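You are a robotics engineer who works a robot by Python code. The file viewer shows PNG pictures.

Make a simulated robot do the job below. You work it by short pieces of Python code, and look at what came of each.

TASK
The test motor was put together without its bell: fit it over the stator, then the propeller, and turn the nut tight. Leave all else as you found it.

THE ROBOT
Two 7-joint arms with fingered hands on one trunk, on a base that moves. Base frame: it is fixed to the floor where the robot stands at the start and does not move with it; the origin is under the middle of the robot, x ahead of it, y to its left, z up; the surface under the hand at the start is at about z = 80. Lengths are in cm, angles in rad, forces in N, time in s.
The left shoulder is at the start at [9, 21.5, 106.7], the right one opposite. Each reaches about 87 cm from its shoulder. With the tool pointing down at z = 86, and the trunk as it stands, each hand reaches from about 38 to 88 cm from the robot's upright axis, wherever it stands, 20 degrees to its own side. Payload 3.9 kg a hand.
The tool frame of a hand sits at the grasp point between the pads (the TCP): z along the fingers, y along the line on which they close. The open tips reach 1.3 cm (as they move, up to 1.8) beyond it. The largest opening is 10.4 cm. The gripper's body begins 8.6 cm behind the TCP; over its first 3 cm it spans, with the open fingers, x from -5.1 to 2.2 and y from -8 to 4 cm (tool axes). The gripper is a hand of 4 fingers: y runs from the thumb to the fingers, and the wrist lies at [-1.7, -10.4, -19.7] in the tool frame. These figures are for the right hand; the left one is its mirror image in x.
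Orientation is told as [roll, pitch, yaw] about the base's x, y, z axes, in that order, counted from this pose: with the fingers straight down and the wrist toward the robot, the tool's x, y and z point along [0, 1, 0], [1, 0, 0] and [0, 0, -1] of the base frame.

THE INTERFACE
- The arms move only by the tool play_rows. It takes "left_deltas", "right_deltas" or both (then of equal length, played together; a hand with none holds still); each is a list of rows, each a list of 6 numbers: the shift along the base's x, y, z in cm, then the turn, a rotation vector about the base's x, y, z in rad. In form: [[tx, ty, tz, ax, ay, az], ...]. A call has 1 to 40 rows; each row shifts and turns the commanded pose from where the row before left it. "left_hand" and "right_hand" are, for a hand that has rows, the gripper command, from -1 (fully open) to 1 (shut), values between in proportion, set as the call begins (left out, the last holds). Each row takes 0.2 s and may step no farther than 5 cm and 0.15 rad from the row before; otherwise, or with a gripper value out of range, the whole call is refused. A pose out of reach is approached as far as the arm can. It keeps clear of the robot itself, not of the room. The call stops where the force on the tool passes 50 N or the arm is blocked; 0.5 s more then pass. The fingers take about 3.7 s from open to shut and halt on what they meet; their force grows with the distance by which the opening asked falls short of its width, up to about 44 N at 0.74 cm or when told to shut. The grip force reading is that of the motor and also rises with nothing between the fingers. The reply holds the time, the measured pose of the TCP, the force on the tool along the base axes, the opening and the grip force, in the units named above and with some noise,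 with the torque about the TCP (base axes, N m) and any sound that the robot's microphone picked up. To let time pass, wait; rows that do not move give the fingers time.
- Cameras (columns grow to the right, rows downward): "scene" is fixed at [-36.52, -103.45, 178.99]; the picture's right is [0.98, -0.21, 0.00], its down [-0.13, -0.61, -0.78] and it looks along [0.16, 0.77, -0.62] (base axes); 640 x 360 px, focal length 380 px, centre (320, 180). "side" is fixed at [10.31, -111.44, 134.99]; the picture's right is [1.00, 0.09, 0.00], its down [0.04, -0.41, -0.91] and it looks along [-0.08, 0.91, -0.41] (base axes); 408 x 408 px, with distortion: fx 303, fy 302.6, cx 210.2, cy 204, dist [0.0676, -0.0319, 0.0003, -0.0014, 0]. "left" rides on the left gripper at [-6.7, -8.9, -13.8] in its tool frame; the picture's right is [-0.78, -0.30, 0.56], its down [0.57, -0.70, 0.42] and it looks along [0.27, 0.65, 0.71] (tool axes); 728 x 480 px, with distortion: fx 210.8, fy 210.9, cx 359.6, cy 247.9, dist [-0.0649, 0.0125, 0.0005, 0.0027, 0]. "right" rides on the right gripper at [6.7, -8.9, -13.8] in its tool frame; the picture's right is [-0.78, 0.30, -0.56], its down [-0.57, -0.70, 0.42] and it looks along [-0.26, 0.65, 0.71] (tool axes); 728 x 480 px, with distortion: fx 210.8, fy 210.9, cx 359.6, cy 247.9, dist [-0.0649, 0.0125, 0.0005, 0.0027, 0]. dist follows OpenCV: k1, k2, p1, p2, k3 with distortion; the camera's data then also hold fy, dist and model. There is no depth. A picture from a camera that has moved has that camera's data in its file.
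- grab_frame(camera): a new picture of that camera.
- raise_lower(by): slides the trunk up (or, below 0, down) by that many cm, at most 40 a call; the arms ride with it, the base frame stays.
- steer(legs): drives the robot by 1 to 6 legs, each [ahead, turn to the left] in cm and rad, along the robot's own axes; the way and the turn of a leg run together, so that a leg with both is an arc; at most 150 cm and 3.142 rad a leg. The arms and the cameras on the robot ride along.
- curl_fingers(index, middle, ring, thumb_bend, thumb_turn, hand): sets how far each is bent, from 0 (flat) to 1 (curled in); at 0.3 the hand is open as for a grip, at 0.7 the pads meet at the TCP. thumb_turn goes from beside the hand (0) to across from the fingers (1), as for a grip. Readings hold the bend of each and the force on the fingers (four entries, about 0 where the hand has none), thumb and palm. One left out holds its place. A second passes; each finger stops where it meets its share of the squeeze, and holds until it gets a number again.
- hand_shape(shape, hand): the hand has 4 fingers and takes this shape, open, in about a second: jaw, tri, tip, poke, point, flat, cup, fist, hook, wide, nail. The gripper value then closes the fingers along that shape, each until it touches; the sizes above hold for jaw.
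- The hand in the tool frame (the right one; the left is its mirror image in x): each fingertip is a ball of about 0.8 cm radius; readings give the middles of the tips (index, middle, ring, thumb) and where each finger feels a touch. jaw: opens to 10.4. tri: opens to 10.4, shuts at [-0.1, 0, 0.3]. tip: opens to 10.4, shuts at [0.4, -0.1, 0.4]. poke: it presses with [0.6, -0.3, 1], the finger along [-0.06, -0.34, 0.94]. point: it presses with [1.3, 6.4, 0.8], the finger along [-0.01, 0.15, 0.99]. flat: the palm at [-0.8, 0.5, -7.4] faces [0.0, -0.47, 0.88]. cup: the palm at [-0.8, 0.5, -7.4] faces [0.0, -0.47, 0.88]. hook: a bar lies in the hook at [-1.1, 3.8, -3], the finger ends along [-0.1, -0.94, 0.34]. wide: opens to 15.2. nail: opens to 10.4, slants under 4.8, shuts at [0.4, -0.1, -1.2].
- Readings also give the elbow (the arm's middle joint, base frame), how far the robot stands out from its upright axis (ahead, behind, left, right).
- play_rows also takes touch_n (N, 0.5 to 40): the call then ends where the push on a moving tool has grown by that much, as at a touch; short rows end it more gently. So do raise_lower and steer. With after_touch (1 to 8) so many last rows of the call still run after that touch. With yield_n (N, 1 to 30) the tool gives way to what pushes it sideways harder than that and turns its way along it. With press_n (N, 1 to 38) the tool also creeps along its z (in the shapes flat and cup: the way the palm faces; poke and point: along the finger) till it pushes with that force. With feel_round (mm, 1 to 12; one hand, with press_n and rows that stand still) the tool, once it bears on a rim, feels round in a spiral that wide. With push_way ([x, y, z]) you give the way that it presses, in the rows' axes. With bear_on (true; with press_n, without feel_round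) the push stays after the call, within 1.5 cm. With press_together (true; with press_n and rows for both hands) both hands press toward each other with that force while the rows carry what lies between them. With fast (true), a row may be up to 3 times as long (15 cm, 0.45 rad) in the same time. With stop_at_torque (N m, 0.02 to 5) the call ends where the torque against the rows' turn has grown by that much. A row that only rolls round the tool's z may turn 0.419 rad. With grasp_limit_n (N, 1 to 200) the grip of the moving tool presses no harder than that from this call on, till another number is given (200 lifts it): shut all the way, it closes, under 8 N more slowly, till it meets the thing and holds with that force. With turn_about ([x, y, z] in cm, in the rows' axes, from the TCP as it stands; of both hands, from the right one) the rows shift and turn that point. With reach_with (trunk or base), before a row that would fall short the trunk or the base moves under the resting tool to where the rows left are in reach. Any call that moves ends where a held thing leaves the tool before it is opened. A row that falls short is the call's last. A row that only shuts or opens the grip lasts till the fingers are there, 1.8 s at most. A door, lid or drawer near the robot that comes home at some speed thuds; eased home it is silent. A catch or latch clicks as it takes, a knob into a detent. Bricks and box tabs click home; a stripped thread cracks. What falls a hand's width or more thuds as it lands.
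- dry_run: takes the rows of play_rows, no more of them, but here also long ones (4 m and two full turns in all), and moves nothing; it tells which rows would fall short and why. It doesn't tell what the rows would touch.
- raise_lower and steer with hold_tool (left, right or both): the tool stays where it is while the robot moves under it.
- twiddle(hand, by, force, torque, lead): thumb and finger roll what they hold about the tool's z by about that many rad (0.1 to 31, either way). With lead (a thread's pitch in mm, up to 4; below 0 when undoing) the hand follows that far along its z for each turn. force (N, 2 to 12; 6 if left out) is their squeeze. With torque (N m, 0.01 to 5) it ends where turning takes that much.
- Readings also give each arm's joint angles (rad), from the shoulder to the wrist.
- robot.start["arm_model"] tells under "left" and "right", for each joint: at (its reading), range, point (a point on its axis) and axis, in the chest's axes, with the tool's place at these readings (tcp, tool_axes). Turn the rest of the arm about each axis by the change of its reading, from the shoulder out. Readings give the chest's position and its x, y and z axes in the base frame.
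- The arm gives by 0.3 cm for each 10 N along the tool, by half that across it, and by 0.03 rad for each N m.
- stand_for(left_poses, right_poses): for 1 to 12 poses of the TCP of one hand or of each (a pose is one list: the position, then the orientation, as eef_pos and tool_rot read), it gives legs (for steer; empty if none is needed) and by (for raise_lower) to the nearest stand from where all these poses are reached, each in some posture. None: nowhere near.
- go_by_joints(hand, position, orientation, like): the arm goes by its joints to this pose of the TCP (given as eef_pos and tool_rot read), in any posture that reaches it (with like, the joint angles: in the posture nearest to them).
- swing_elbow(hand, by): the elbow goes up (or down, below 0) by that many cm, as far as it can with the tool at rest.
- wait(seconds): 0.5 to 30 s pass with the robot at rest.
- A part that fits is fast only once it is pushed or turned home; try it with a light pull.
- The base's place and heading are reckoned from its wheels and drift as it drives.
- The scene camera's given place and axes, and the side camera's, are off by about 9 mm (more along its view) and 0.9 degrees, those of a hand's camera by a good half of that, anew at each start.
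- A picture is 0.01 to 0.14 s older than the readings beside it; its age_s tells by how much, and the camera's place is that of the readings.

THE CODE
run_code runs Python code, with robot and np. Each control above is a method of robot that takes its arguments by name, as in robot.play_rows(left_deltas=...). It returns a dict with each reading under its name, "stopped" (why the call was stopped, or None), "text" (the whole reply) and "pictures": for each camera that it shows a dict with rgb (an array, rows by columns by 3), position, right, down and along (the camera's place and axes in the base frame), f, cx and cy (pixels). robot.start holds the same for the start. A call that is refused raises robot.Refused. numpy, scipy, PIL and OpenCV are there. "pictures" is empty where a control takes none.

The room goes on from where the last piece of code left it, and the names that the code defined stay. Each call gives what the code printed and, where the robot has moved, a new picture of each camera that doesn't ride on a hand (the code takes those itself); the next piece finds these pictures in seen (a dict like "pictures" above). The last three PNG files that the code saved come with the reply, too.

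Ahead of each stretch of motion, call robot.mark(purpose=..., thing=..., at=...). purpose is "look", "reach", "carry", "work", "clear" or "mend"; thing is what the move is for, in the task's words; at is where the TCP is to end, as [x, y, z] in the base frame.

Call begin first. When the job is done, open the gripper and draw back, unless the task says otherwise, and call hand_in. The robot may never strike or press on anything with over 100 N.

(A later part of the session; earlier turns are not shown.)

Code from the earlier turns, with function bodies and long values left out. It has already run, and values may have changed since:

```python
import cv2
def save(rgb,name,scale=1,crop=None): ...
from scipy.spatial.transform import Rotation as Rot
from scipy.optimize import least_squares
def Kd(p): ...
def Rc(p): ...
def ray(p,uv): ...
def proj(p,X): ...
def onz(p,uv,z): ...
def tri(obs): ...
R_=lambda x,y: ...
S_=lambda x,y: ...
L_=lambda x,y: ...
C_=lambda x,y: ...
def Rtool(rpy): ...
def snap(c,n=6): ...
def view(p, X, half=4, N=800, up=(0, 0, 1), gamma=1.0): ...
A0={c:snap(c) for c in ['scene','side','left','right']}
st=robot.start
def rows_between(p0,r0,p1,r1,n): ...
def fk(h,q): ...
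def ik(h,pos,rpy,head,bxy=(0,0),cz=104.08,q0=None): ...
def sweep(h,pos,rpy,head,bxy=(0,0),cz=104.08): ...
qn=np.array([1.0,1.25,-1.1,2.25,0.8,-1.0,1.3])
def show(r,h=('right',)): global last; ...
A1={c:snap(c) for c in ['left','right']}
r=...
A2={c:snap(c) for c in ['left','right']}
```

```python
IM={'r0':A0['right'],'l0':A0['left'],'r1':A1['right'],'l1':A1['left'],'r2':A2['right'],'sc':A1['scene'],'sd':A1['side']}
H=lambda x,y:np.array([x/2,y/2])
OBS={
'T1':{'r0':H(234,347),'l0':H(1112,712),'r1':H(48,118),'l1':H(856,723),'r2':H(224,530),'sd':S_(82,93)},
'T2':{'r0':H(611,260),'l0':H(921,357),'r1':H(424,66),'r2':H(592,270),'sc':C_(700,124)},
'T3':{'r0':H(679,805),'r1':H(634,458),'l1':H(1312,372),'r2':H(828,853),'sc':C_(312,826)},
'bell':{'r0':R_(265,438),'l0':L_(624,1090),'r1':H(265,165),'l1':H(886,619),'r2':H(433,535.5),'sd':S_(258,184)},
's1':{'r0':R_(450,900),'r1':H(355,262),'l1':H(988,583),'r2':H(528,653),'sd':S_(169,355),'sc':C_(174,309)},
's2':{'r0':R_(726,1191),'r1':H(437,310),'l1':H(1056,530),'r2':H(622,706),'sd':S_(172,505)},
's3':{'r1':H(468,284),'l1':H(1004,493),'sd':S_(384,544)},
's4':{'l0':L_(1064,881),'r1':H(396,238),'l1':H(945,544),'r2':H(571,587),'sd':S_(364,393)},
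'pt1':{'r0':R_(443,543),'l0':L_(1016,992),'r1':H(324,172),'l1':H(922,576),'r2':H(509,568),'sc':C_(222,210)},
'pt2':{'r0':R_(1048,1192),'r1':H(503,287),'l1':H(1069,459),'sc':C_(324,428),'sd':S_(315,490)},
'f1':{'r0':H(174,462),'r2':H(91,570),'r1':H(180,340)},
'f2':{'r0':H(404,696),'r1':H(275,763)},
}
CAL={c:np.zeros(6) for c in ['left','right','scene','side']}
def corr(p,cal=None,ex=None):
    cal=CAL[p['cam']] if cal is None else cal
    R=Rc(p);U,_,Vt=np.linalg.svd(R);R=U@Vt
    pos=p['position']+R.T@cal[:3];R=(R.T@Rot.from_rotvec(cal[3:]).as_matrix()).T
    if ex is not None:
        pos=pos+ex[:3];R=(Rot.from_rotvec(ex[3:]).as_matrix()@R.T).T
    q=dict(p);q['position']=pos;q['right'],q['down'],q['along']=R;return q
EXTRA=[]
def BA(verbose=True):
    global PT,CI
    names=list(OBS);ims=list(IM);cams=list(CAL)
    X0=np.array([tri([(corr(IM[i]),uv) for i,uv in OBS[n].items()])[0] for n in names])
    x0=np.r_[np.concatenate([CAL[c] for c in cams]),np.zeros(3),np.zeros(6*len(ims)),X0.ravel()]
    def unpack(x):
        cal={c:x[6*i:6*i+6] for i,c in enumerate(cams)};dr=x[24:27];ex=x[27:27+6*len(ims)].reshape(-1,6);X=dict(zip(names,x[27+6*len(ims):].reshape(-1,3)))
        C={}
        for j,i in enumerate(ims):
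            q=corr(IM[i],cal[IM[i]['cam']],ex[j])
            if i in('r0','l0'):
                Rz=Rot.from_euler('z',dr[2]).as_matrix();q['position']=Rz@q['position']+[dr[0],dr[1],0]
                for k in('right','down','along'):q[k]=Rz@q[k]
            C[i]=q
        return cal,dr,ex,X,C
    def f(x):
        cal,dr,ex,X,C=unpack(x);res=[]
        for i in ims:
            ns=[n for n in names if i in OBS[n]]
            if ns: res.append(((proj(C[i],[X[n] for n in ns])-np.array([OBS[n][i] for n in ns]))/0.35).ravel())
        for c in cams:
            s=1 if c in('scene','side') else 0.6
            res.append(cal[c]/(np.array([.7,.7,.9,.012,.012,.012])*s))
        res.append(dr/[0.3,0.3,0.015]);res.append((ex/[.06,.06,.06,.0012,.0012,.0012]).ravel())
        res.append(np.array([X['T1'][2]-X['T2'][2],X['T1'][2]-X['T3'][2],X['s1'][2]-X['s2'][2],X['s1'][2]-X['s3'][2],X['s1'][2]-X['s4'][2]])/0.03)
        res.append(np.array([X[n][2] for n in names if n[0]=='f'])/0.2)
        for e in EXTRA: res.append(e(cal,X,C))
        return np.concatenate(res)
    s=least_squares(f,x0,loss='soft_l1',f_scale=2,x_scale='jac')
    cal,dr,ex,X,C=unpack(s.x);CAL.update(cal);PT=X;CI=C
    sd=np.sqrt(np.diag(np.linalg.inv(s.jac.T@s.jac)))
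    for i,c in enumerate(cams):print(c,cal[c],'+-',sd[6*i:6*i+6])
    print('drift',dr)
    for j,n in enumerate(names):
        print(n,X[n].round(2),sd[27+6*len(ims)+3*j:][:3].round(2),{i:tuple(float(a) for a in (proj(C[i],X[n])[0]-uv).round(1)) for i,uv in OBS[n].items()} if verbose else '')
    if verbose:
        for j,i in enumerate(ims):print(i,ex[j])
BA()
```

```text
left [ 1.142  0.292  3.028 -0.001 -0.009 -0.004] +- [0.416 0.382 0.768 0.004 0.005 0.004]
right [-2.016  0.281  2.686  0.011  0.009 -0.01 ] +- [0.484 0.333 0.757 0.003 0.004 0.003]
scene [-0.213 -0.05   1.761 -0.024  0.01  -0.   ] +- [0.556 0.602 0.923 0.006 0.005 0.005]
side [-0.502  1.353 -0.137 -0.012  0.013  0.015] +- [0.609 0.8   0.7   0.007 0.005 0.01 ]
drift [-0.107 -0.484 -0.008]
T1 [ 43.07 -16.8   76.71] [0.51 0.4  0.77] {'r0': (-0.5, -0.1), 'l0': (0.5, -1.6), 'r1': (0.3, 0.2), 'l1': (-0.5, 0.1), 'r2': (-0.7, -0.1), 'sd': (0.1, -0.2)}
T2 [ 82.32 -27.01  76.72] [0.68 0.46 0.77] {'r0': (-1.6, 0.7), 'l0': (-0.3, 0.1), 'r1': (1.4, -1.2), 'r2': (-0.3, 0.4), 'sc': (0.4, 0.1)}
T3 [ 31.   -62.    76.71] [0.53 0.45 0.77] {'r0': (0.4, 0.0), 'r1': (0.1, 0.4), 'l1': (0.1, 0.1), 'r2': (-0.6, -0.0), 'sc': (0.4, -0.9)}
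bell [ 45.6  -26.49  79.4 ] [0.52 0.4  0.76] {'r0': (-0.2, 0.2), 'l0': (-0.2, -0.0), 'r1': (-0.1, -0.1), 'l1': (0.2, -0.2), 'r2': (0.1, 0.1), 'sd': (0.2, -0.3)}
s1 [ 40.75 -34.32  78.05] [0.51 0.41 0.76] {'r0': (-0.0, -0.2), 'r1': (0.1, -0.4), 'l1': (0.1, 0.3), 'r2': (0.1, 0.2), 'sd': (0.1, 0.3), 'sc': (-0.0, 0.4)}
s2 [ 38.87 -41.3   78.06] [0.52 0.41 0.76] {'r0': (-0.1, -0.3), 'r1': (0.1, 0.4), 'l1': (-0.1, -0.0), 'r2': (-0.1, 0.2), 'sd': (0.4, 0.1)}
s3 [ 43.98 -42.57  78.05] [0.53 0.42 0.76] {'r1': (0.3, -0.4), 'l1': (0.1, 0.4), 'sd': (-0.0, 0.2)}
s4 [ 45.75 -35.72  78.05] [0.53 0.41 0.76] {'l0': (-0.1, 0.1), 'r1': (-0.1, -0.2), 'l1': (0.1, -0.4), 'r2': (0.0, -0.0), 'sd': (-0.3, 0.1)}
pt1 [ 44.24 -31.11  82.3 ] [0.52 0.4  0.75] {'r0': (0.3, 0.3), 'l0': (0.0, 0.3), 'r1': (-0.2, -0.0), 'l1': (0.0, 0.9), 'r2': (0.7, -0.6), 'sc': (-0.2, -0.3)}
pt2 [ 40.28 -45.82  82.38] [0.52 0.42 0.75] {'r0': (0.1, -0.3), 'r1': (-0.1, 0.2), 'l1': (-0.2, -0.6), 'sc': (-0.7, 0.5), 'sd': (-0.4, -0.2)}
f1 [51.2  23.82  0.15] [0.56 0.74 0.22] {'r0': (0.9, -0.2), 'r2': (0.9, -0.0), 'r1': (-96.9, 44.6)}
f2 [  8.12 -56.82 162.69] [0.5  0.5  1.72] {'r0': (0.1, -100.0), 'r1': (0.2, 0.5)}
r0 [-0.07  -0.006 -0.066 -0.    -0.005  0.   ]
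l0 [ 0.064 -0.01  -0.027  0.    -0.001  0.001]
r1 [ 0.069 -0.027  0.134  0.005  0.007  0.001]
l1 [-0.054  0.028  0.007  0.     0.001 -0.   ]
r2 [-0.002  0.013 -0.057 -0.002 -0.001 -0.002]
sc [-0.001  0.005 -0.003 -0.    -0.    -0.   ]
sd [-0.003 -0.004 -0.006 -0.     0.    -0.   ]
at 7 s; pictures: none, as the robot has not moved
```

```python
del OBS['f2'];del OBS['f1']['r1']
for c in CAL:CAL[c]=np.zeros(6)
BA()
for i,uv in [('r0',H(404,696)),('r0',H(174,462)),('r0',H(47,333)),('r1',H(275,763)),('r1',H(462,810)),('r1',H(180,340)),('r1',H(387,597)),('r2',H(125,349)),('l1',H(1068,687)),('l1',H(1200,592)),('l0',H(872,770)),('l0',H(1023,754))]:print(i,uv*2,onz(CI[i],uv,0))
def tool2w(rd,h,x): return np.array(rd[h+'_eef_pos'])+np.array(x)@Rtool(rd[h+'_tool_rot']).T
def tipview(p,rd,h,k,half=2,N=400):
    X=tool2w(rd,h,rd[h+'_fingertips'][k]);v=view(corr(p),X,half,N,gamma=0.55);im=v['rgb'].copy()
    cv2.circle(im,(N//2,N//2),int(0.8*N/2/half),(0,255,255),1);return im
save(np.vstack([np.hstack([tipview(A1['right'],A1['right']['rd'],'right',k) for k in (0,3)]+[tipview(A2['left'],A2['left']['rd'],'right',0)]),np.hstack([tipview(A0['left'],st,'left',k) for k in (0,3)]+[tipview(A2['left'],A2['left']['rd'],'right',3)])]),'a.png')
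save(A2['left']['rgb'],'l.png',2)
```

```text
left [ 0.188 -0.392 -0.005 -0.004 -0.006 -0.005] +- [0.285 0.317 0.341 0.004 0.004 0.004]
right [-0.121 -0.062 -0.145  0.008 -0.    -0.012] +- [0.298 0.27  0.34  0.003 0.003 0.002]
scene [-0.061 -0.561  0.887 -0.014  0.006 -0.003] +- [0.515 0.624 0.72  0.005 0.004 0.005]
side [-0.596  0.092  0.069 -0.     0.007  0.008] +- [0.575 0.535 0.64  0.005 0.005 0.009]
drift [-0.097 -0.167 -0.006]
T1 [ 41.62 -16.8   80.04] [0.32 0.29 0.35] {'r0': (-0.1, -0.0), 'l0': (0.2, -1.2), 'r1': (-0.1, 0.4), 'l1': (-0.6, 0.4), 'r2': (-0.2, 0.0), 'sd': (-0.0, -0.0)}
T2 [ 80.4  -26.85  80.05] [0.45 0.34 0.36] {'r0': (-1.1, -0.1), 'l0': (-0.0, 0.2), 'r1': (0.6, -0.5), 'r2': (0.0, 0.2), 'sc': (0.4, 0.2)}
T3 [ 29.78 -61.81  80.03] [0.34 0.33 0.35] {'r0': (0.1, 0.2), 'r1': (0.0, 0.0), 'l1': (-0.0, -0.0), 'r2': (-0.2, 0.2), 'sc': (0.6, -0.6)}
bell [ 44.19 -26.47  82.72] [0.32 0.29 0.35] {'r0': (-0.1, 0.1), 'l0': (-0.1, 0.1), 'r1': (-0.2, 0.0), 'l1': (0.2, -0.3), 'r2': (0.1, 0.1), 'sd': (0.3, -0.3)}
s1 [ 39.39 -34.28  81.35] [0.32 0.3  0.35] {'r0': (0.1, -0.2), 'r1': (0.1, -0.4), 'l1': (0.2, 0.2), 'r2': (-0.0, 0.0), 'sd': (-0.0, 0.2), 'sc': (-0.2, 0.3)}
s2 [ 37.55 -41.23  81.36] [0.32 0.3  0.35] {'r0': (-0.1, -0.2), 'r1': (0.1, 0.3), 'l1': (-0.0, -0.2), 'r2': (-0.2, 0.1), 'sd': (0.1, 0.0)}
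s3 [ 42.62 -42.46  81.35] [0.34 0.31 0.35] {'r1': (0.1, -0.4), 'l1': (0.2, 0.3), 'sd': (0.1, 0.2)}
s4 [ 44.36 -35.65  81.35] [0.33 0.3  0.35] {'l0': (-0.0, 0.2), 'r1': (-0.2, -0.2), 'l1': (0.2, -0.5), 'r2': (0.1, -0.1), 'sd': (-0.1, 0.2)}
pt1 [ 42.89 -31.08  85.59] [0.32 0.29 0.34] {'r0': (0.3, 0.4), 'l0': (0.1, 0.2), 'r1': (-0.1, 0.1), 'l1': (-0.0, 0.7), 'r2': (0.4, -0.7), 'sc': (-0.3, -0.5)}
pt2 [ 39.02 -45.73  85.59] [0.32 0.31 0.34] {'r0': (-0.0, -0.1), 'r1': (-0.1, 0.2), 'l1': (-0.3, -0.8), 'sc': (-0.5, 0.5), 'sd': (-0.3, -0.3)}
f1 [49.22 26.58 -0.02] [0.41 0.48 0.2 ] {'r0': (0.2, -0.3), 'r2': (-0.1, 0.3)}
r0 [ 0.003  0.006 -0.015 -0.    -0.001  0.   ]
l0 [-0.007 -0.012 -0.04   0.     0.    -0.   ]
r1 [-0.018  0.001  0.004 -0.    -0.001 -0.   ]
l1 [ 0.012  0.     0.041 -0.    -0.     0.   ]
r2 [ 0.014  0.     0.011  0.     0.002 -0.   ]
sc [ 0.001  0.005  0.001 -0.    -0.    -0.   ]
sd [-0.004 -0.    -0.001 -0.     0.    -0.   ]
r0 [404. 696.] [ 32.429 -37.481   0.   ]
r0 [174. 462.] [49.076 26.504  0.   ]
r0 [ 47. 333.] [58.471 58.48   0.   ]
r1 [275. 763.] [ -0.16  -29.482   0.   ]
r1 [462. 810.] [ -9.121 -62.007   0.   ]
r1 [180. 340.] [80.825 17.871  0.   ]
r1 [387. 597.] [ 31.498 -37.798   0.   ]
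r2 [125. 349.] [89.988 50.214  0.   ]
l1 [1068.  687.] [ 31.411 -38.79    0.   ]
l1 [1200.  592.] [ 22.924 -70.6     0.   ]
l0 [872. 770.] [49.158 25.885  0.   ]
l0 [1023.  754.] [40.107 -6.834  0.   ]
at 7 s; pictures: a.png, l.png
```

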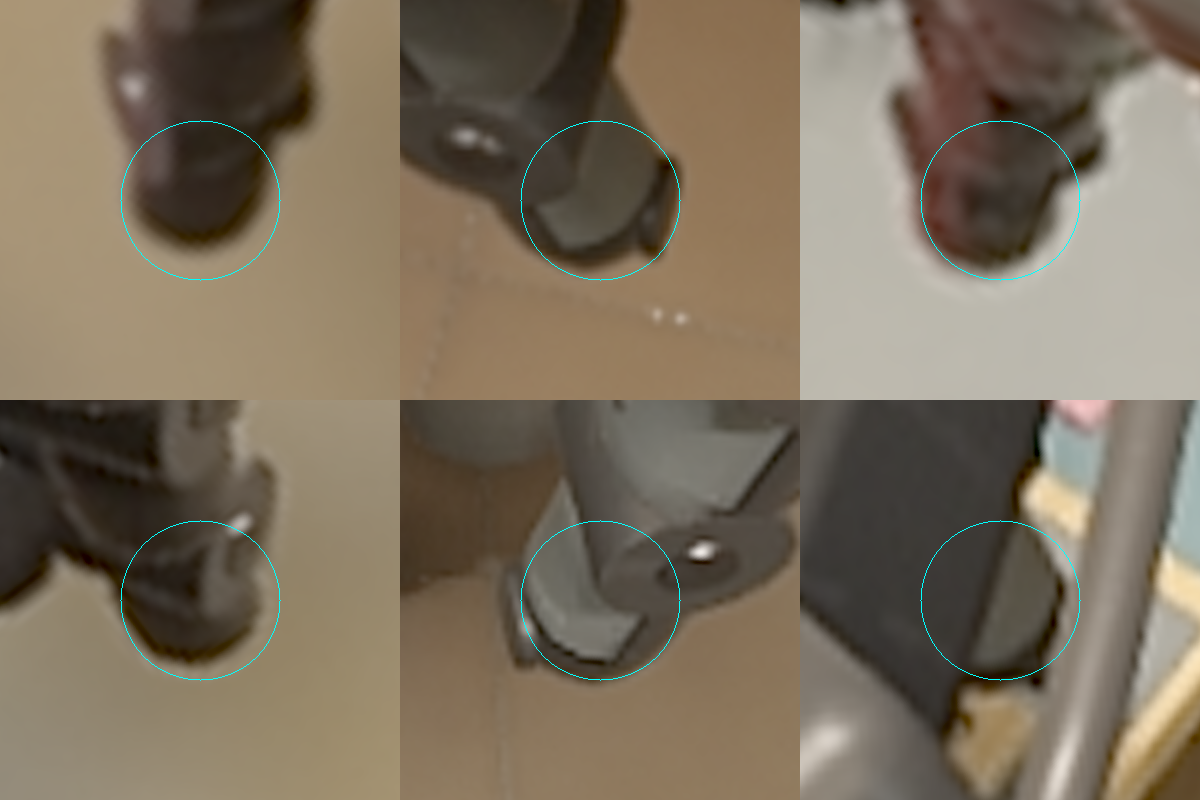

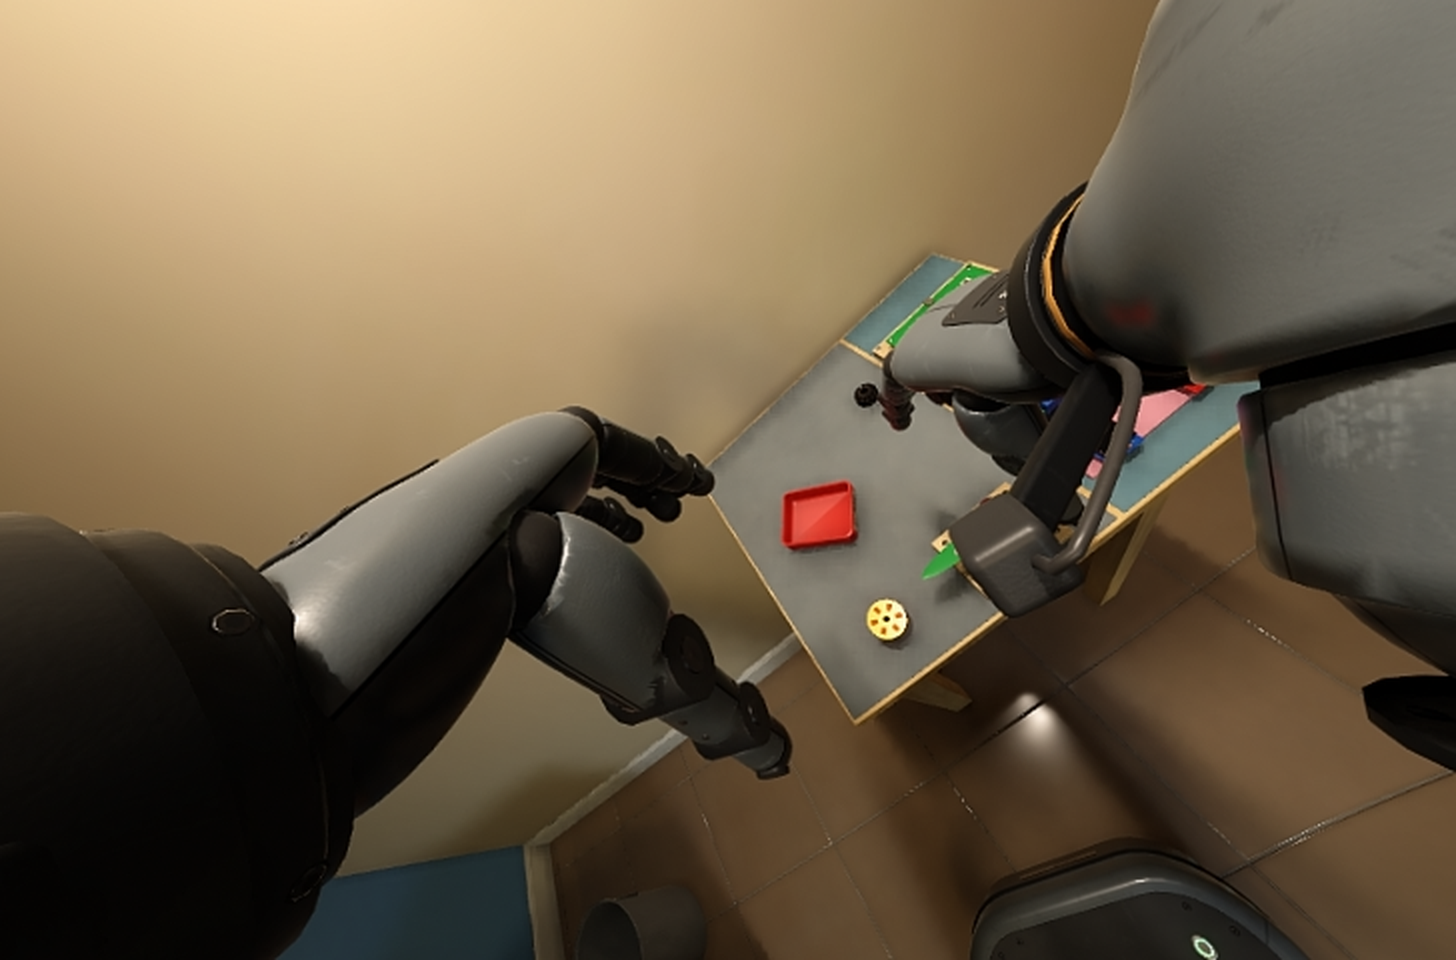

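```python
def tipobs(key,rd,h,k,px,half=2,N=400):
    p=IM[key];X=tool2w(rd,h,rd[h+'_fingertips'][k]);q=corr(p);v=view(q,X,half,N)
    o,d=ray(v,px);return (key,X,proj(q,o+d*20)[0])
print(A1['right']['position'],tool2w(A1['right']['rd'],'right',[6.7,-8.9,-13.8]),A2['right']['position'],tool2w(A2['right']['rd'],'right',[6.7,-8.9,-13.8]))
TIPS=[tipobs('r1',A1['right']['rd'],'right',0,(197,181)),tipobs('r1',A1['right']['rd'],'right',3,(188,188)),tipobs('l0',st,'left',0,(190,192)),tipobs('l0',st,'left',3,(194,201))]
EXTRA[:]=[lambda cal,X,C:np.concatenate([(proj(C[k],x)[0]-uv)/1.0 for k,x,uv in TIPS])]
OBS['f2']={'r0':H(404,696),'r1':H(387,597),'l1':H(1068,687)};OBS['f1']['l0']=H(872,770)
BA(False)
AX=np.mean([PT[k] for k in['s1','s2','s3','s4','pt1','pt2']],0)[:2];print(AX)
def circ(c,r,n=60):
    t=np.linspace(0,2*np.pi,n);return np.c_[c[0]+r*np.cos(t),c[1]+r*np.sin(t),np.full(n,c[2])]
def draw(v,curves,col=(0,255,255)):
    im=v['rgb'].copy()
    for c in curves: cv2.polylines(im,[(proj(v,c)*16).round().astype(np.int32)],False,col,1,cv2.LINE_AA,4)
    return im
out=[]
for k in ['r1','sd','r2','r0']:
    v=view(CI[k],[*AX,86],4.5,600,gamma=0.7)
    out.append(draw(v,[circ([*AX,z],r) for z,r in[(89.5,0.05),(87.7,0.88),(86.2,0.72),(85,0.6),(82.3,1.6)]]))
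save(np.vstack([np.hstack(out[:2]),np.hstack(out[2:])]),'a.png')
```

```text
[  4.61 -48.62 114.05] [  4.494 -48.605 113.973] [ 34.04 -29.81 110.86] [ 33.977 -29.883 110.818]
left [ 0.072 -0.442 -0.229 -0.009 -0.01  -0.   ] +- [0.092 0.112 0.146 0.003 0.002 0.002]
right [-0.265 -0.071 -0.275  0.007 -0.003 -0.013] +- [0.079 0.089 0.131 0.002 0.002 0.002]
scene [-0.143 -0.557  0.772 -0.012  0.004 -0.003] +- [0.486 0.61  0.658 0.005 0.004 0.005]
side [-0.669  0.04   0.112  0.     0.006  0.008] +- [0.554 0.511 0.597 0.005 0.005 0.009]
drift [ 0.094 -0.031 -0.007]
T1 [ 41.59 -16.4   79.88] [0.11 0.09 0.18] 
T2 [ 80.48 -26.48  79.87] [0.25 0.13 0.18] 
T3 [ 29.71 -61.6   79.87] [0.12 0.13 0.17] 
bell [ 44.16 -26.13  82.59] [0.11 0.08 0.17] 
s1 [ 39.35 -33.97  81.22] [0.11 0.08 0.17] 
s2 [ 37.49 -40.95  81.23] [0.11 0.09 0.17] 
s3 [ 42.59 -42.19  81.22] [0.13 0.1  0.17] 
s4 [ 44.34 -35.34  81.21] [0.12 0.09 0.17] 
pt1 [ 42.86 -30.77  85.48] [0.11 0.08 0.16] 
pt2 [ 38.97 -45.48  85.49] [0.12 0.09 0.17] 
f1 [48.89 27.09 -0.02] [0.29 0.3  0.2 ] 
f2 [ 31.42 -37.52   0.01] [0.26 0.25 0.2 ] 
[ 40.933 -38.117]
at 7 s; pictures: a.png
```

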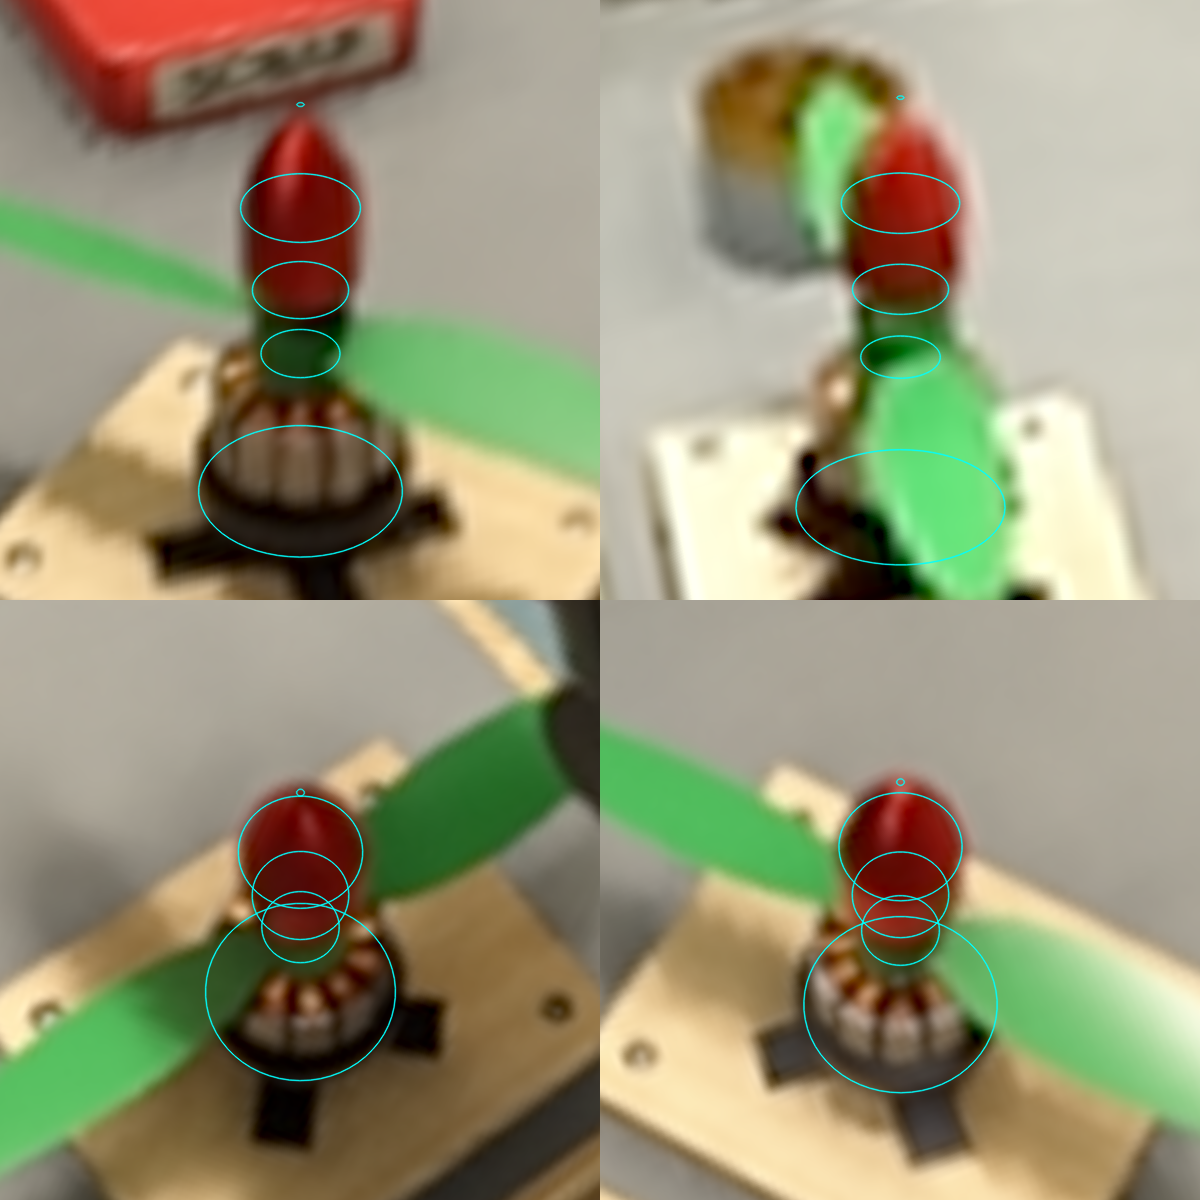

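```python
for i in range(4):
    p=robot.grab_frame(camera='right')['pictures']['right'];print(p['position'],p['along'])
def ease(n):
    t=np.linspace(0,1,n+1);s=t*t*(3-2*t);return np.diff(0.7*s+0.3*t)
def line(d,n,rv=(0,0,0)):
    return [[float(x) for x in np.r_[np.array(d,float)*w,np.array(rv,float)*w]] for w in ease(n)]
tgt=np.r_[AX,91.5]-Rtool([0,0,-0.25])@[0.42,-0.05,0];print(tgt)
CMD={'right':np.array([40.9,-38.45,97.])}
r=robot.play_rows(right_deltas=line(tgt-CMD['right'],12),right_hand=0.35);show(r);CMD['right']=tgt
print(r['pictures'].keys())
A3=snap('right');A3['rd']=r
v=view(corr(A3),[*AX,87.5],5,900,gamma=0.7)
tp=[tool2w(r,'right',r['right_fingertips'][k]) for k in(0,3)];print(tp)
save(draw(v,[circ([*AX,z],rr) for z,rr in[(89.4,0.05),(86.4,0.88),(82.3,1.6)]]),'a.png');save(A3['rgb'],'r.png',2)
```

```text
[ 34.04 -29.81 110.86] [ 0.562 -0.416 -0.715]
[ 34.04 -29.81 110.86] [ 0.562 -0.416 -0.715]
[ 34.04 -29.81 110.86] [ 0.562 -0.416 -0.715]
[ 34.04 -29.81 110.86] [ 0.562 -0.416 -0.715]
[ 40.878 -38.537  91.5  ]
t 9.4 stopped None
  right_eef_pos [40.86, -38.61, 91.39]
  right_tool_rot [0.003, 0.002, -0.251]
  right_wrist_force [-0.1, 0.3, -0.5]
  right_moment [-0.06, 0.03, 0.02]
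  right_gripper_width 3.27
  right_gripper_force 0.1
  right_shape tip
  right_bend [0.58, 0.93, 0.95, 0.58, 1.0]
  right_finger forces [0.0, 0.0, 0.1, 0.0, 0.0, 0.0]
  right_fingertips [[0.9, 2.24, 0.39], [-1.13, -0.33, -4.59], [-2.97, -0.75, -5.36], [-0.04, -2.48, 0.26]]
  right_joint angles [1.145, 1.436, -1.011, 2.231, 1.15, -1.168, 1.018]
  right_elbow [-1.93, -51.55, 108.27]
  right joints allow a turn about the tool's z of [1.222, -3.491]
  robot x, y, heading [-4.07, 0.84, -0.413]
  chest position [-3.85, 0.83, 104.08]
dict_keys([])
[array([ 43.253, -38.293,  90.998]), array([ 38.447, -38.032,  91.135])]
at 9 s; pictures: scene, side, a.png, r.png
```

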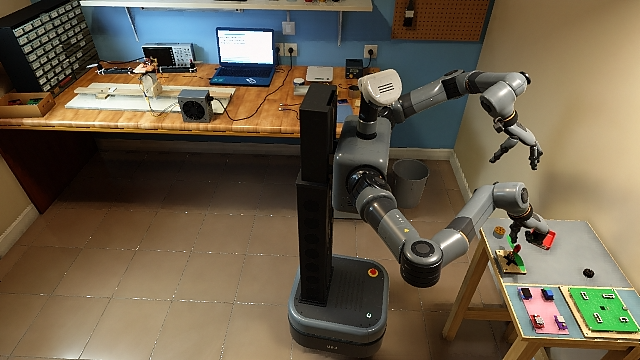

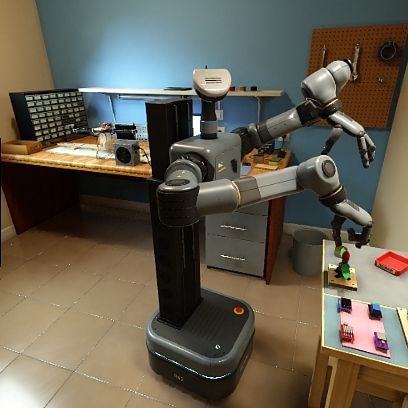

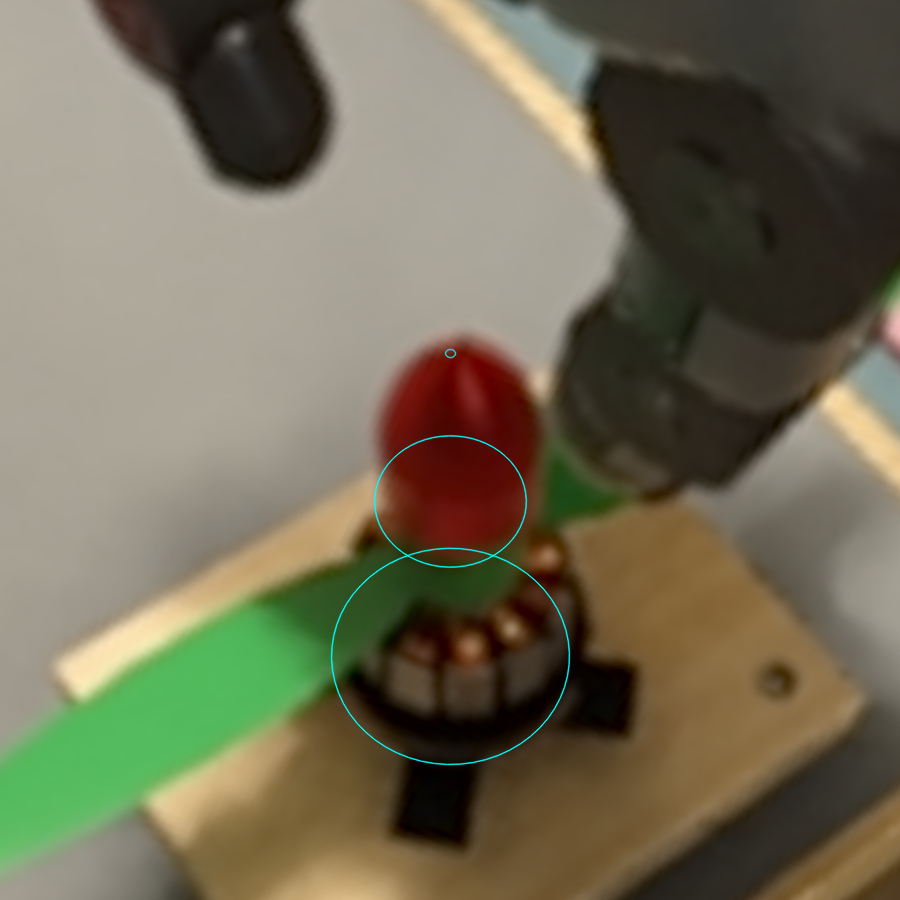

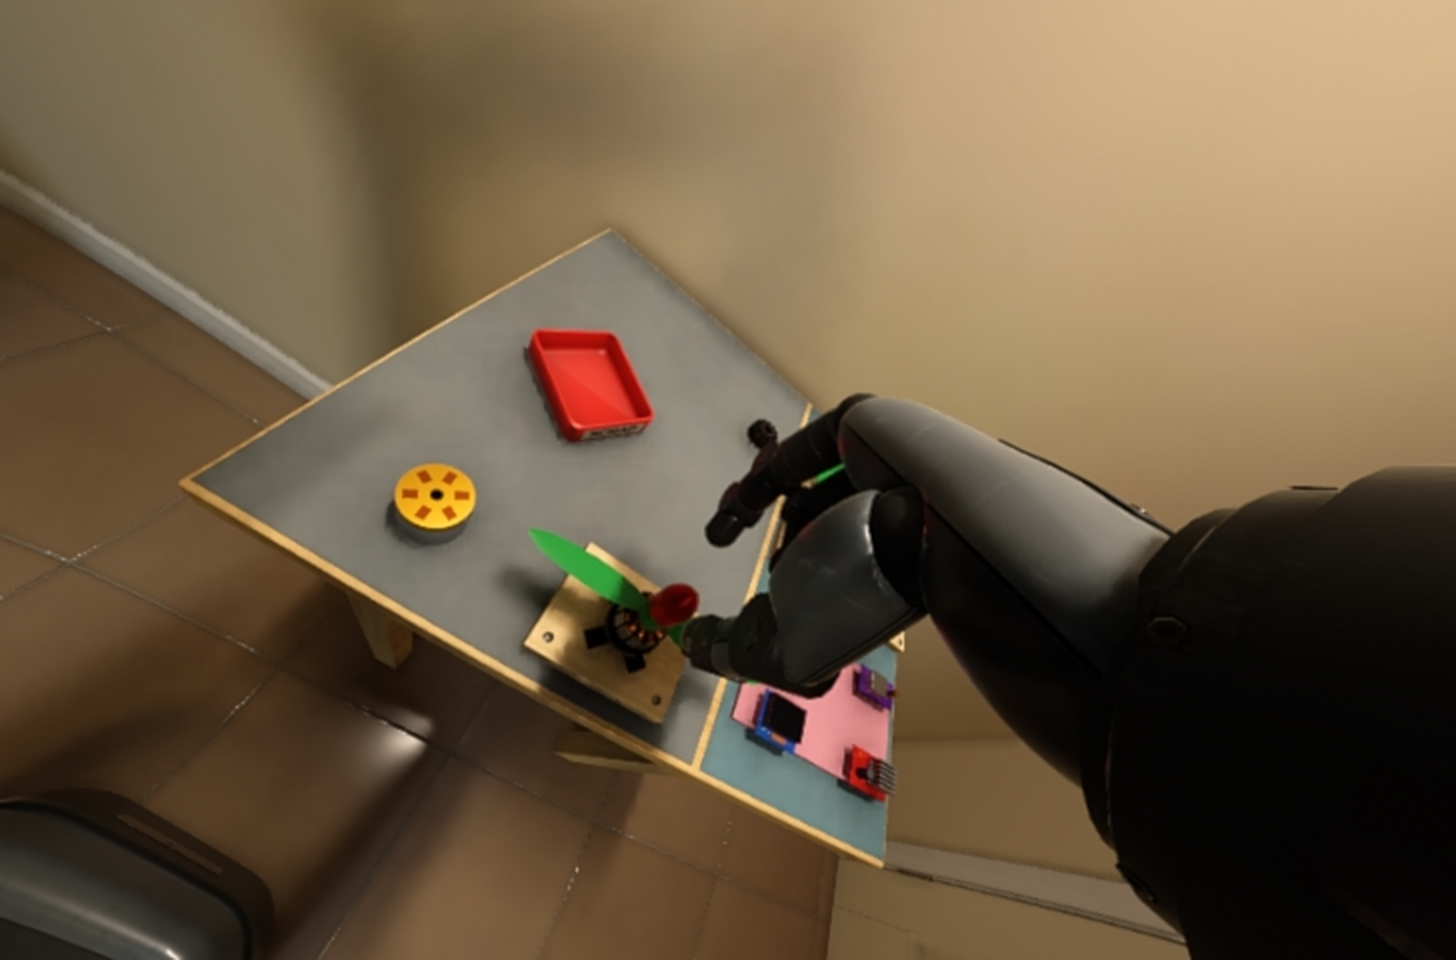

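```python
a=robot.grab_frame(camera='right')['pictures']['right']['rgb'];b=robot.grab_frame(camera='right')['pictures']['right']['rgb'];print(np.abs(a.astype(float)-b).mean())
IM['r3']=A3
for n,uv in dict(T1=H(179,484),T2=H(609,228),T3=H(884,867),bell=H(437,494.5),s1=H(548,637),s2=H(656.5,699.5),pt1=H(528,530),f1=H(72,560)).items():OBS[n]['r3']=uv
TIPS.append(('r3',tool2w(A3['rd'],'right',A3['rd']['right_fingertips'][0]),proj(corr(A3),(lambda o,d:o+20*d)(*ray(v,(267,128))))[0]))
# fingertips expressed in the nominal camera frame, so that reading noise drops out
def camrel(key,rd,h):
    p=IM[key];return Rtool(rd[h+'_tool_rot']).T@(p['position']-rd[h+'_eef_pos']),Rc(p)@Rtool(rd[h+'_tool_rot'])
for k,rd,h in[('r0',st,'right'),('r1',A1['right']['rd'],'right'),('r2',A2['right']['rd'],'right'),('r3',A3['rd'],'right'),('l0',st,'left')]:print(camrel(k,rd,h)[0])
MOUNT={'right':camrel('r3',A3['rd'],'right'),'left':camrel('l0',st,'left')}
EXTRA[:]=[lambda cal,X,C:np.concatenate([(proj(corr(IM[k],cal[IM[k]['cam']]),x)[0]-uv)/1.0 for k,x,uv in TIPS])]
BA(True)
AX=np.mean([PT[k] for k in['s1','s2','s3','s4','pt1','pt2']],0)[:2];print(AX)
v=view(CI['r3'],[*AX,87.5],5,900,gamma=0.7)
save(draw(v,[circ([*AX,z],rr) for z,rr in[(89.4,0.05),(86.4,0.88),(82.3,1.6)]]),'a.png')
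```

```text
5.453890987484738
[  6.717  -8.897 -13.857]
[  6.732  -8.787 -13.877]
[  6.786  -8.857 -13.842]
[  6.669  -8.768 -13.873]
[ -6.806  -8.8   -13.907]
left [ 0.327 -0.562 -0.114 -0.007 -0.009  0.002] +- [0.071 0.086 0.115 0.003 0.002 0.002]
right [-0.215  0.011 -0.124  0.005 -0.003 -0.011] +- [0.056 0.063 0.108 0.002 0.002 0.002]
scene [-0.099 -0.523  0.949 -0.013  0.005 -0.001] +- [0.484 0.604 0.675 0.005 0.004 0.005]
side [-0.749  0.094  0.157 -0.     0.008  0.01 ] +- [0.568 0.512 0.595 0.005 0.005 0.009]
drift [ 0.003 -0.096 -0.007]
T1 [ 41.56 -16.68  79.86] [0.09 0.09 0.14] {'r0': (-0.2, 0.1), 'l0': (0.2, -1.1), 'r1': (-0.2, 0.7), 'l1': (-0.1, 0.3), 'r2': (-0.3, 0.1), 'sd': (-0.0, -0.0), 'r3': (0.3, -0.3)}
T2 [ 80.3  -26.82  79.86] [0.22 0.11 0.14] {'r0': (-1.2, -0.4), 'l0': (0.1, 0.4), 'r1': (0.7, -0.4), 'r2': (-0.0, 0.3), 'sc': (0.4, 0.2), 'r3': (0.2, -0.0)}
T3 [ 29.64 -61.72  79.85] [0.1  0.12 0.14] {'r0': (0.0, -0.0), 'r1': (-0.0, 0.1), 'l1': (0.0, -0.4), 'r2': (-0.3, 0.2), 'sc': (0.6, -0.6), 'r3': (-0.1, 0.0)}
bell [ 44.13 -26.4   82.58] [0.09 0.07 0.14] {'r0': (0.1, 0.0), 'l0': (-0.1, 0.0), 'r1': (-0.1, -0.0), 'l1': (0.3, -0.3), 'r2': (0.3, -0.0), 'sd': (0.4, -0.4), 'r3': (-0.4, 0.2)}
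s1 [ 39.3 -34.2  81.2] [0.08 0.07 0.13] {'r0': (0.1, -0.1), 'r1': (0.1, -0.3), 'l1': (0.2, 0.2), 'r2': (0.0, 0.1), 'sd': (-0.0, 0.2), 'sc': (-0.2, 0.4), 'r3': (-0.1, -0.1)}
s2 [ 37.45 -41.15  81.21] [0.08 0.08 0.14] {'r0': (-0.0, -0.2), 'r1': (0.1, 0.3), 'l1': (-0.2, -0.1), 'r2': (-0.2, 0.0), 'sd': (0.1, 0.1), 'r3': (0.0, 0.2)}
s3 [ 42.52 -42.4   81.2 ] [0.1  0.09 0.14] {'r1': (0.2, -0.4), 'l1': (0.2, 0.3), 'sd': (0.0, 0.2)}
s4 [ 44.28 -35.57  81.19] [0.09 0.08 0.14] {'l0': (0.0, 0.1), 'r1': (-0.3, -0.2), 'l1': (0.2, -0.4), 'r2': (0.0, -0.2), 'sd': (-0.1, 0.1)}
pt1 [ 42.81 -31.01  85.44] [0.08 0.07 0.13] {'r0': (0.2, 0.4), 'l0': (0.0, 0.4), 'r1': (-0.2, 0.1), 'l1': (-0.0, 1.0), 'r2': (0.4, -0.7), 'sc': (-0.3, -0.5), 'r3': (0.2, -0.0)}
pt2 [ 38.9  -45.67  85.46] [0.09 0.08 0.14] {'r0': (-0.0, -0.0), 'r1': (-0.1, 0.2), 'l1': (-0.4, -0.7), 'sc': (-0.5, 0.4), 'sd': (-0.4, -0.3)}
f1 [49.09 26.71 -0.03] [0.25 0.28 0.2 ] {'r0': (0.5, -0.6), 'r2': (0.1, 0.3), 'l0': (-0.0, -0.1), 'r3': (-0.3, 0.3)}
f2 [ 31.45 -37.7    0.01] [0.23 0.24 0.2 ] {'r0': (-0.1, 1.8), 'r1': (0.4, -0.4), 'l1': (-0.7, 0.3)}
r0 [ 0.009  0.01  -0.004 -0.    -0.     0.   ]
l0 [-0.009 -0.013 -0.048 -0.     0.    -0.   ]
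r1 [-0.028  0.009 -0.005 -0.001 -0.002  0.   ]
l1 [-0.022 -0.018  0.049  0.    -0.     0.001]
r2 [ 0.041  0.012 -0.001 -0.     0.001 -0.   ]
sc [ 0.     0.005  0.001 -0.    -0.    -0.   ]
sd [-0.005 -0.    -0.001 -0.     0.    -0.   ]
r3 [ 0.016 -0.004  0.012  0.002  0.001  0.   ]
[ 40.878 -38.332]
at 9 s; pictures: a.png
```

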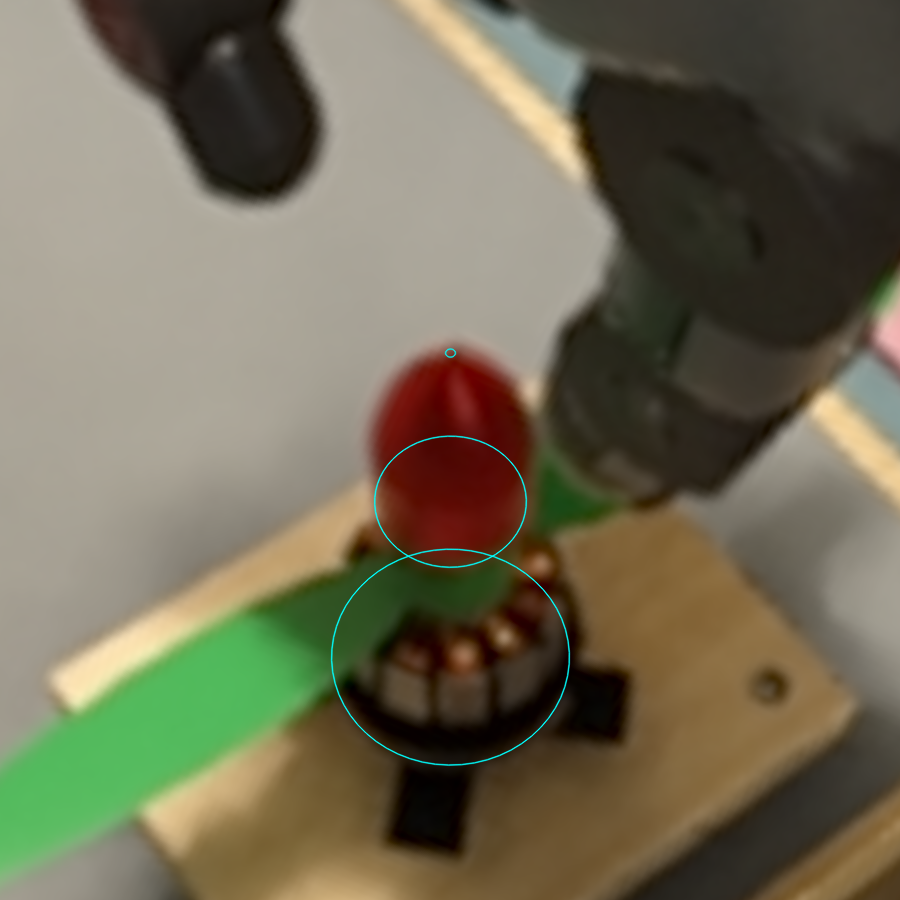

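```python
r=robot.play_rows(right_deltas=line([0.03,-0.15,-4.0],7),right_hand=0.5,touch_n=4);show(r)
if not r['stopped']:
    r=robot.play_rows(right_deltas=[[0]*6]*3,right_hand=1,grasp_limit_n=6);show(r)
def rview(z=87.5,half=4,N=800,model=[],cam='right',g=0.7,n=5,X=None):
    p=snap(cam,n);p['rd']=last
    v=view(corr(p),[*AX,z] if X is None else X,half,N,gamma=g);return p,v,draw(v,[circ([*AX,z],rr) for z,rr in model])
A4,v,im=rview(model=[(89.4,0.05),(86.4,0.88)]);save(im,'a.png')
```

```text
t 11.5 stopped None
  right_eef_pos [40.91, -38.64, 87.46]
  right_tool_rot [0.001, 0.002, -0.251]
  right_wrist_force [0.0, -0.6, 0.5]
  right_moment [-0.04, 0.02, 0.0]
  right_gripper_width 2.58
  right_gripper_force 0.0
  right_shape tip
  right_bend [0.61, 0.93, 0.95, 0.61, 1.0]
  right_finger forces [0.0, 0.0, 0.0, 0.0, 0.0, 0.0]
  right_fingertips [[0.82, 2.01, 0.36], [-1.16, -0.3, -4.52], [-2.97, -0.75, -5.36], [0.02, -2.11, 0.26]]
  right_joint angles [1.07, 1.414, -1.054, 2.229, 1.037, -1.114, 1.051]
  right_elbow [-1.93, -51.83, 106.49]
  right joints allow a turn about the tool's z of [1.396, -3.316]
  robot x, y, heading [-4.07, 0.84, -0.413]
  chest position [-3.85, 0.83, 104.08]
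t 13.2 stopped None
  right_eef_pos [40.87, -38.62, 87.47]
  right_tool_rot [0.003, 0.002, -0.251]
  right_wrist_force [-0.2, 0.1, 0.1]
  right_mean force [-0.03, 0.17, 0.01]
  right_moment [-0.01, 0.01, 0.04]
  right_gripper_width 1.4
  right_gripper_force 2.5
  right_shape tip
  right_bend [0.67, 0.97, 0.99, 0.63, 1.0]
  right_finger forces [2.3, 0.0, 0.0, 0.1, 2.5, 0.1]
  right_fingertips [[0.78, 1.27, 0.43], [-1.12, -0.26, -5.15], [-3.01, -0.68, -6.0], [-0.04, -1.78, 0.3]]
  right_touch [[0.62, 0.53, 0.32], None, None, [0.18, -1.17, 0.31]]
  right_joint angles [1.07, 1.414, -1.054, 2.231, 1.037, -1.114, 1.052]
  right_elbow [-1.98, -51.91, 106.72]
  right joints allow a turn about the tool's z of [1.396, -3.316]
  robot x, y, heading [-4.07, 0.84, -0.413]
  chest position [-3.85, 0.83, 104.08]
at 13 s; pictures: scene, side, a.png
```

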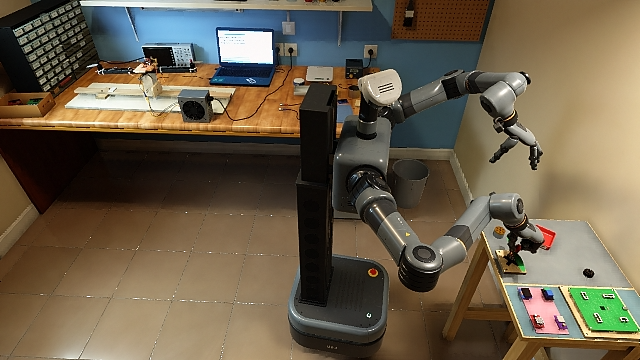

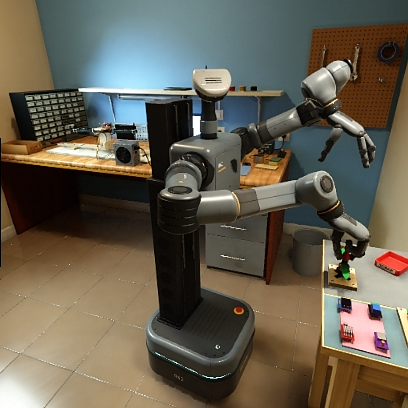

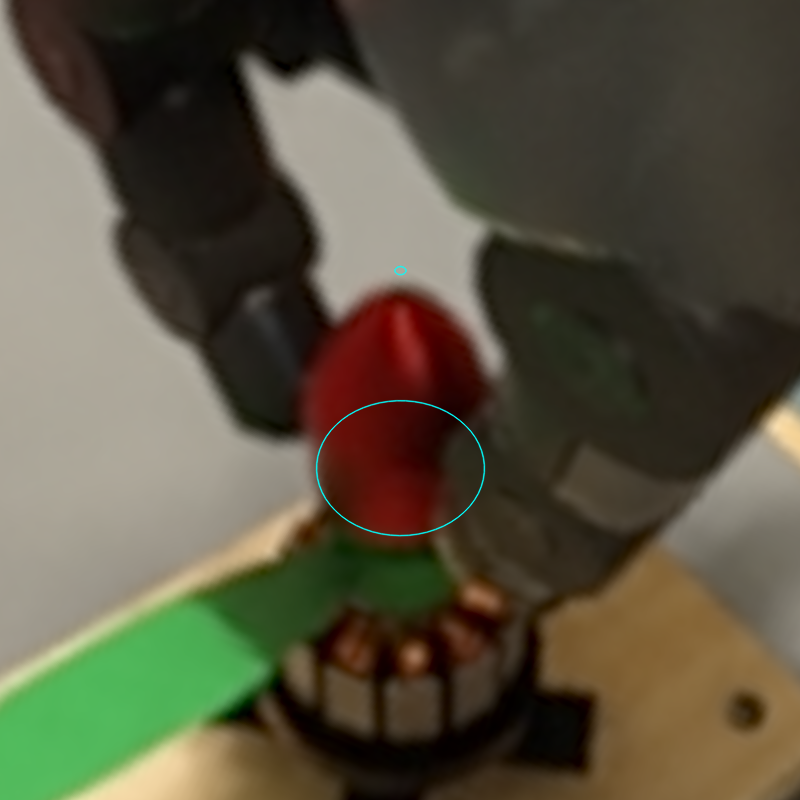

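```python
robot.mark(purpose='work',thing='nut',at=[40.7,-38.57,88.2])
r=robot.play_rows(right_deltas=[[-0.18,0.05,0,0,0,0]]);show(r)
r=robot.twiddle(hand='right',by=-6.28,force=8,lead=-1.0);print(r['text'][:600]);show(r)
A5,v,im=rview(model=[(89.4,0.05),(86.4,0.88)]);save(im,'a.png');save(A5['rgb'],'r.png',2)
```

```text
t 13.7 stopped None
  right_eef_pos [40.88, -38.6, 87.43]
  right_tool_rot [0.003, 0.0, -0.251]
  right_wrist_force [2.6, -0.5, -0.1]
  right_moment [0.02, 0.0, 0.01]
  right_gripper_width 1.37
  right_gripper_force 3.2
  right_shape tip
  right_bend [0.66, 0.97, 1.0, 0.64, 1.0]
  right_finger forces [3.4, 0.1, 0.1, 0.0, 1.7, 0.0]
  right_fingertips [[0.78, 1.27, 0.43], [-1.12, -0.26, -5.15], [-2.98, -0.62, -6.06], [0.03, -1.65, 0.27]]
  right_touch [[0.56, 0.65, 0.41], None, None, [0.31, -1.12, 0.18]]
  right_joint angles [1.066, 1.419, -1.052, 2.236, 1.035, -1.112, 1.054]
  right_elbow [-1.99, -51.87, 106.89]
  right joints allow a turn about the tool's z of [1.396, -3.316]
  robot x, y, heading [-4.07, 0.84, -0.413]
  chest position [-3.82, 0.83, 104.08]
t: 54.4
left_eef_pos: [41.43, -22.87, 109.83]
left_tool_rot: [0.0, -0.001, -0.407]
left_wrist_force: [0.4, -0.3, -0.1]
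left_mean force: [0.12, -0.21, 0.05]
left_moment: [0.02, 0.01, -0.02]
left_gripper_width: 10.35
left_gripper_force: 0.1
left_shape: jaw
left_bend: [0.3, 0.3, 0.3, 0.3, 0.98]
left_finger forces: [0.1, 0.0, 0.1, 0.0, 0.1, 0.1]
left_fingertips: [[-1.22, 5.81, 0.26], [1.06, 6.01, 0.45], [3.45, 6.01, 0.0], [-0.01, -5.97, 0.16]]
left_joint angles: [1.854, 0.791, -1.002, 1.555, -1.789, 1.733, -2.019]
left_elbow: [39.35, 14.32, 118.64]
right_eef_pos: [41.74, -37.26, 87.73]
right_tool_
t 54.4 stopped None
  right_eef_pos [41.74, -37.26, 87.73]
  right_tool_rot [-0.028, -0.015, 1.919]
  right_wrist_force [-0.6, -0.4, -0.3]
  right_mean force [0.72, 0.99, -0.12]
  right_moment [-0.02, -0.04, 0.0]
  right_gripper_width 2.32
  right_gripper_force 0.0
  right_shape tip
  right_bend [0.61, 0.93, 0.95, 0.61, 1.0]
  right_finger forces [0.0, 0.0, 0.1, 0.0, 0.1, 0.0]
  right_fingertips [[0.77, 1.95, 0.43], [-1.07, -0.38, -4.58], [-3.03, -0.7, -5.45], [-0.03, -2.04, 0.37]]
  right_joint angles [1.299, 0.951, -0.986, 1.353, 2.176, -1.752, -1.567]
  right_elbow [11.62, -47.25, 105.4]
  robot x, y, heading [-4.06, 0.83, -0.411]
  chest position [-3.83, 0.82, 104.12]
  fingers rolled -6.283
  strokes 6
at 54 s; pictures: scene, side, a.png, r.png
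```

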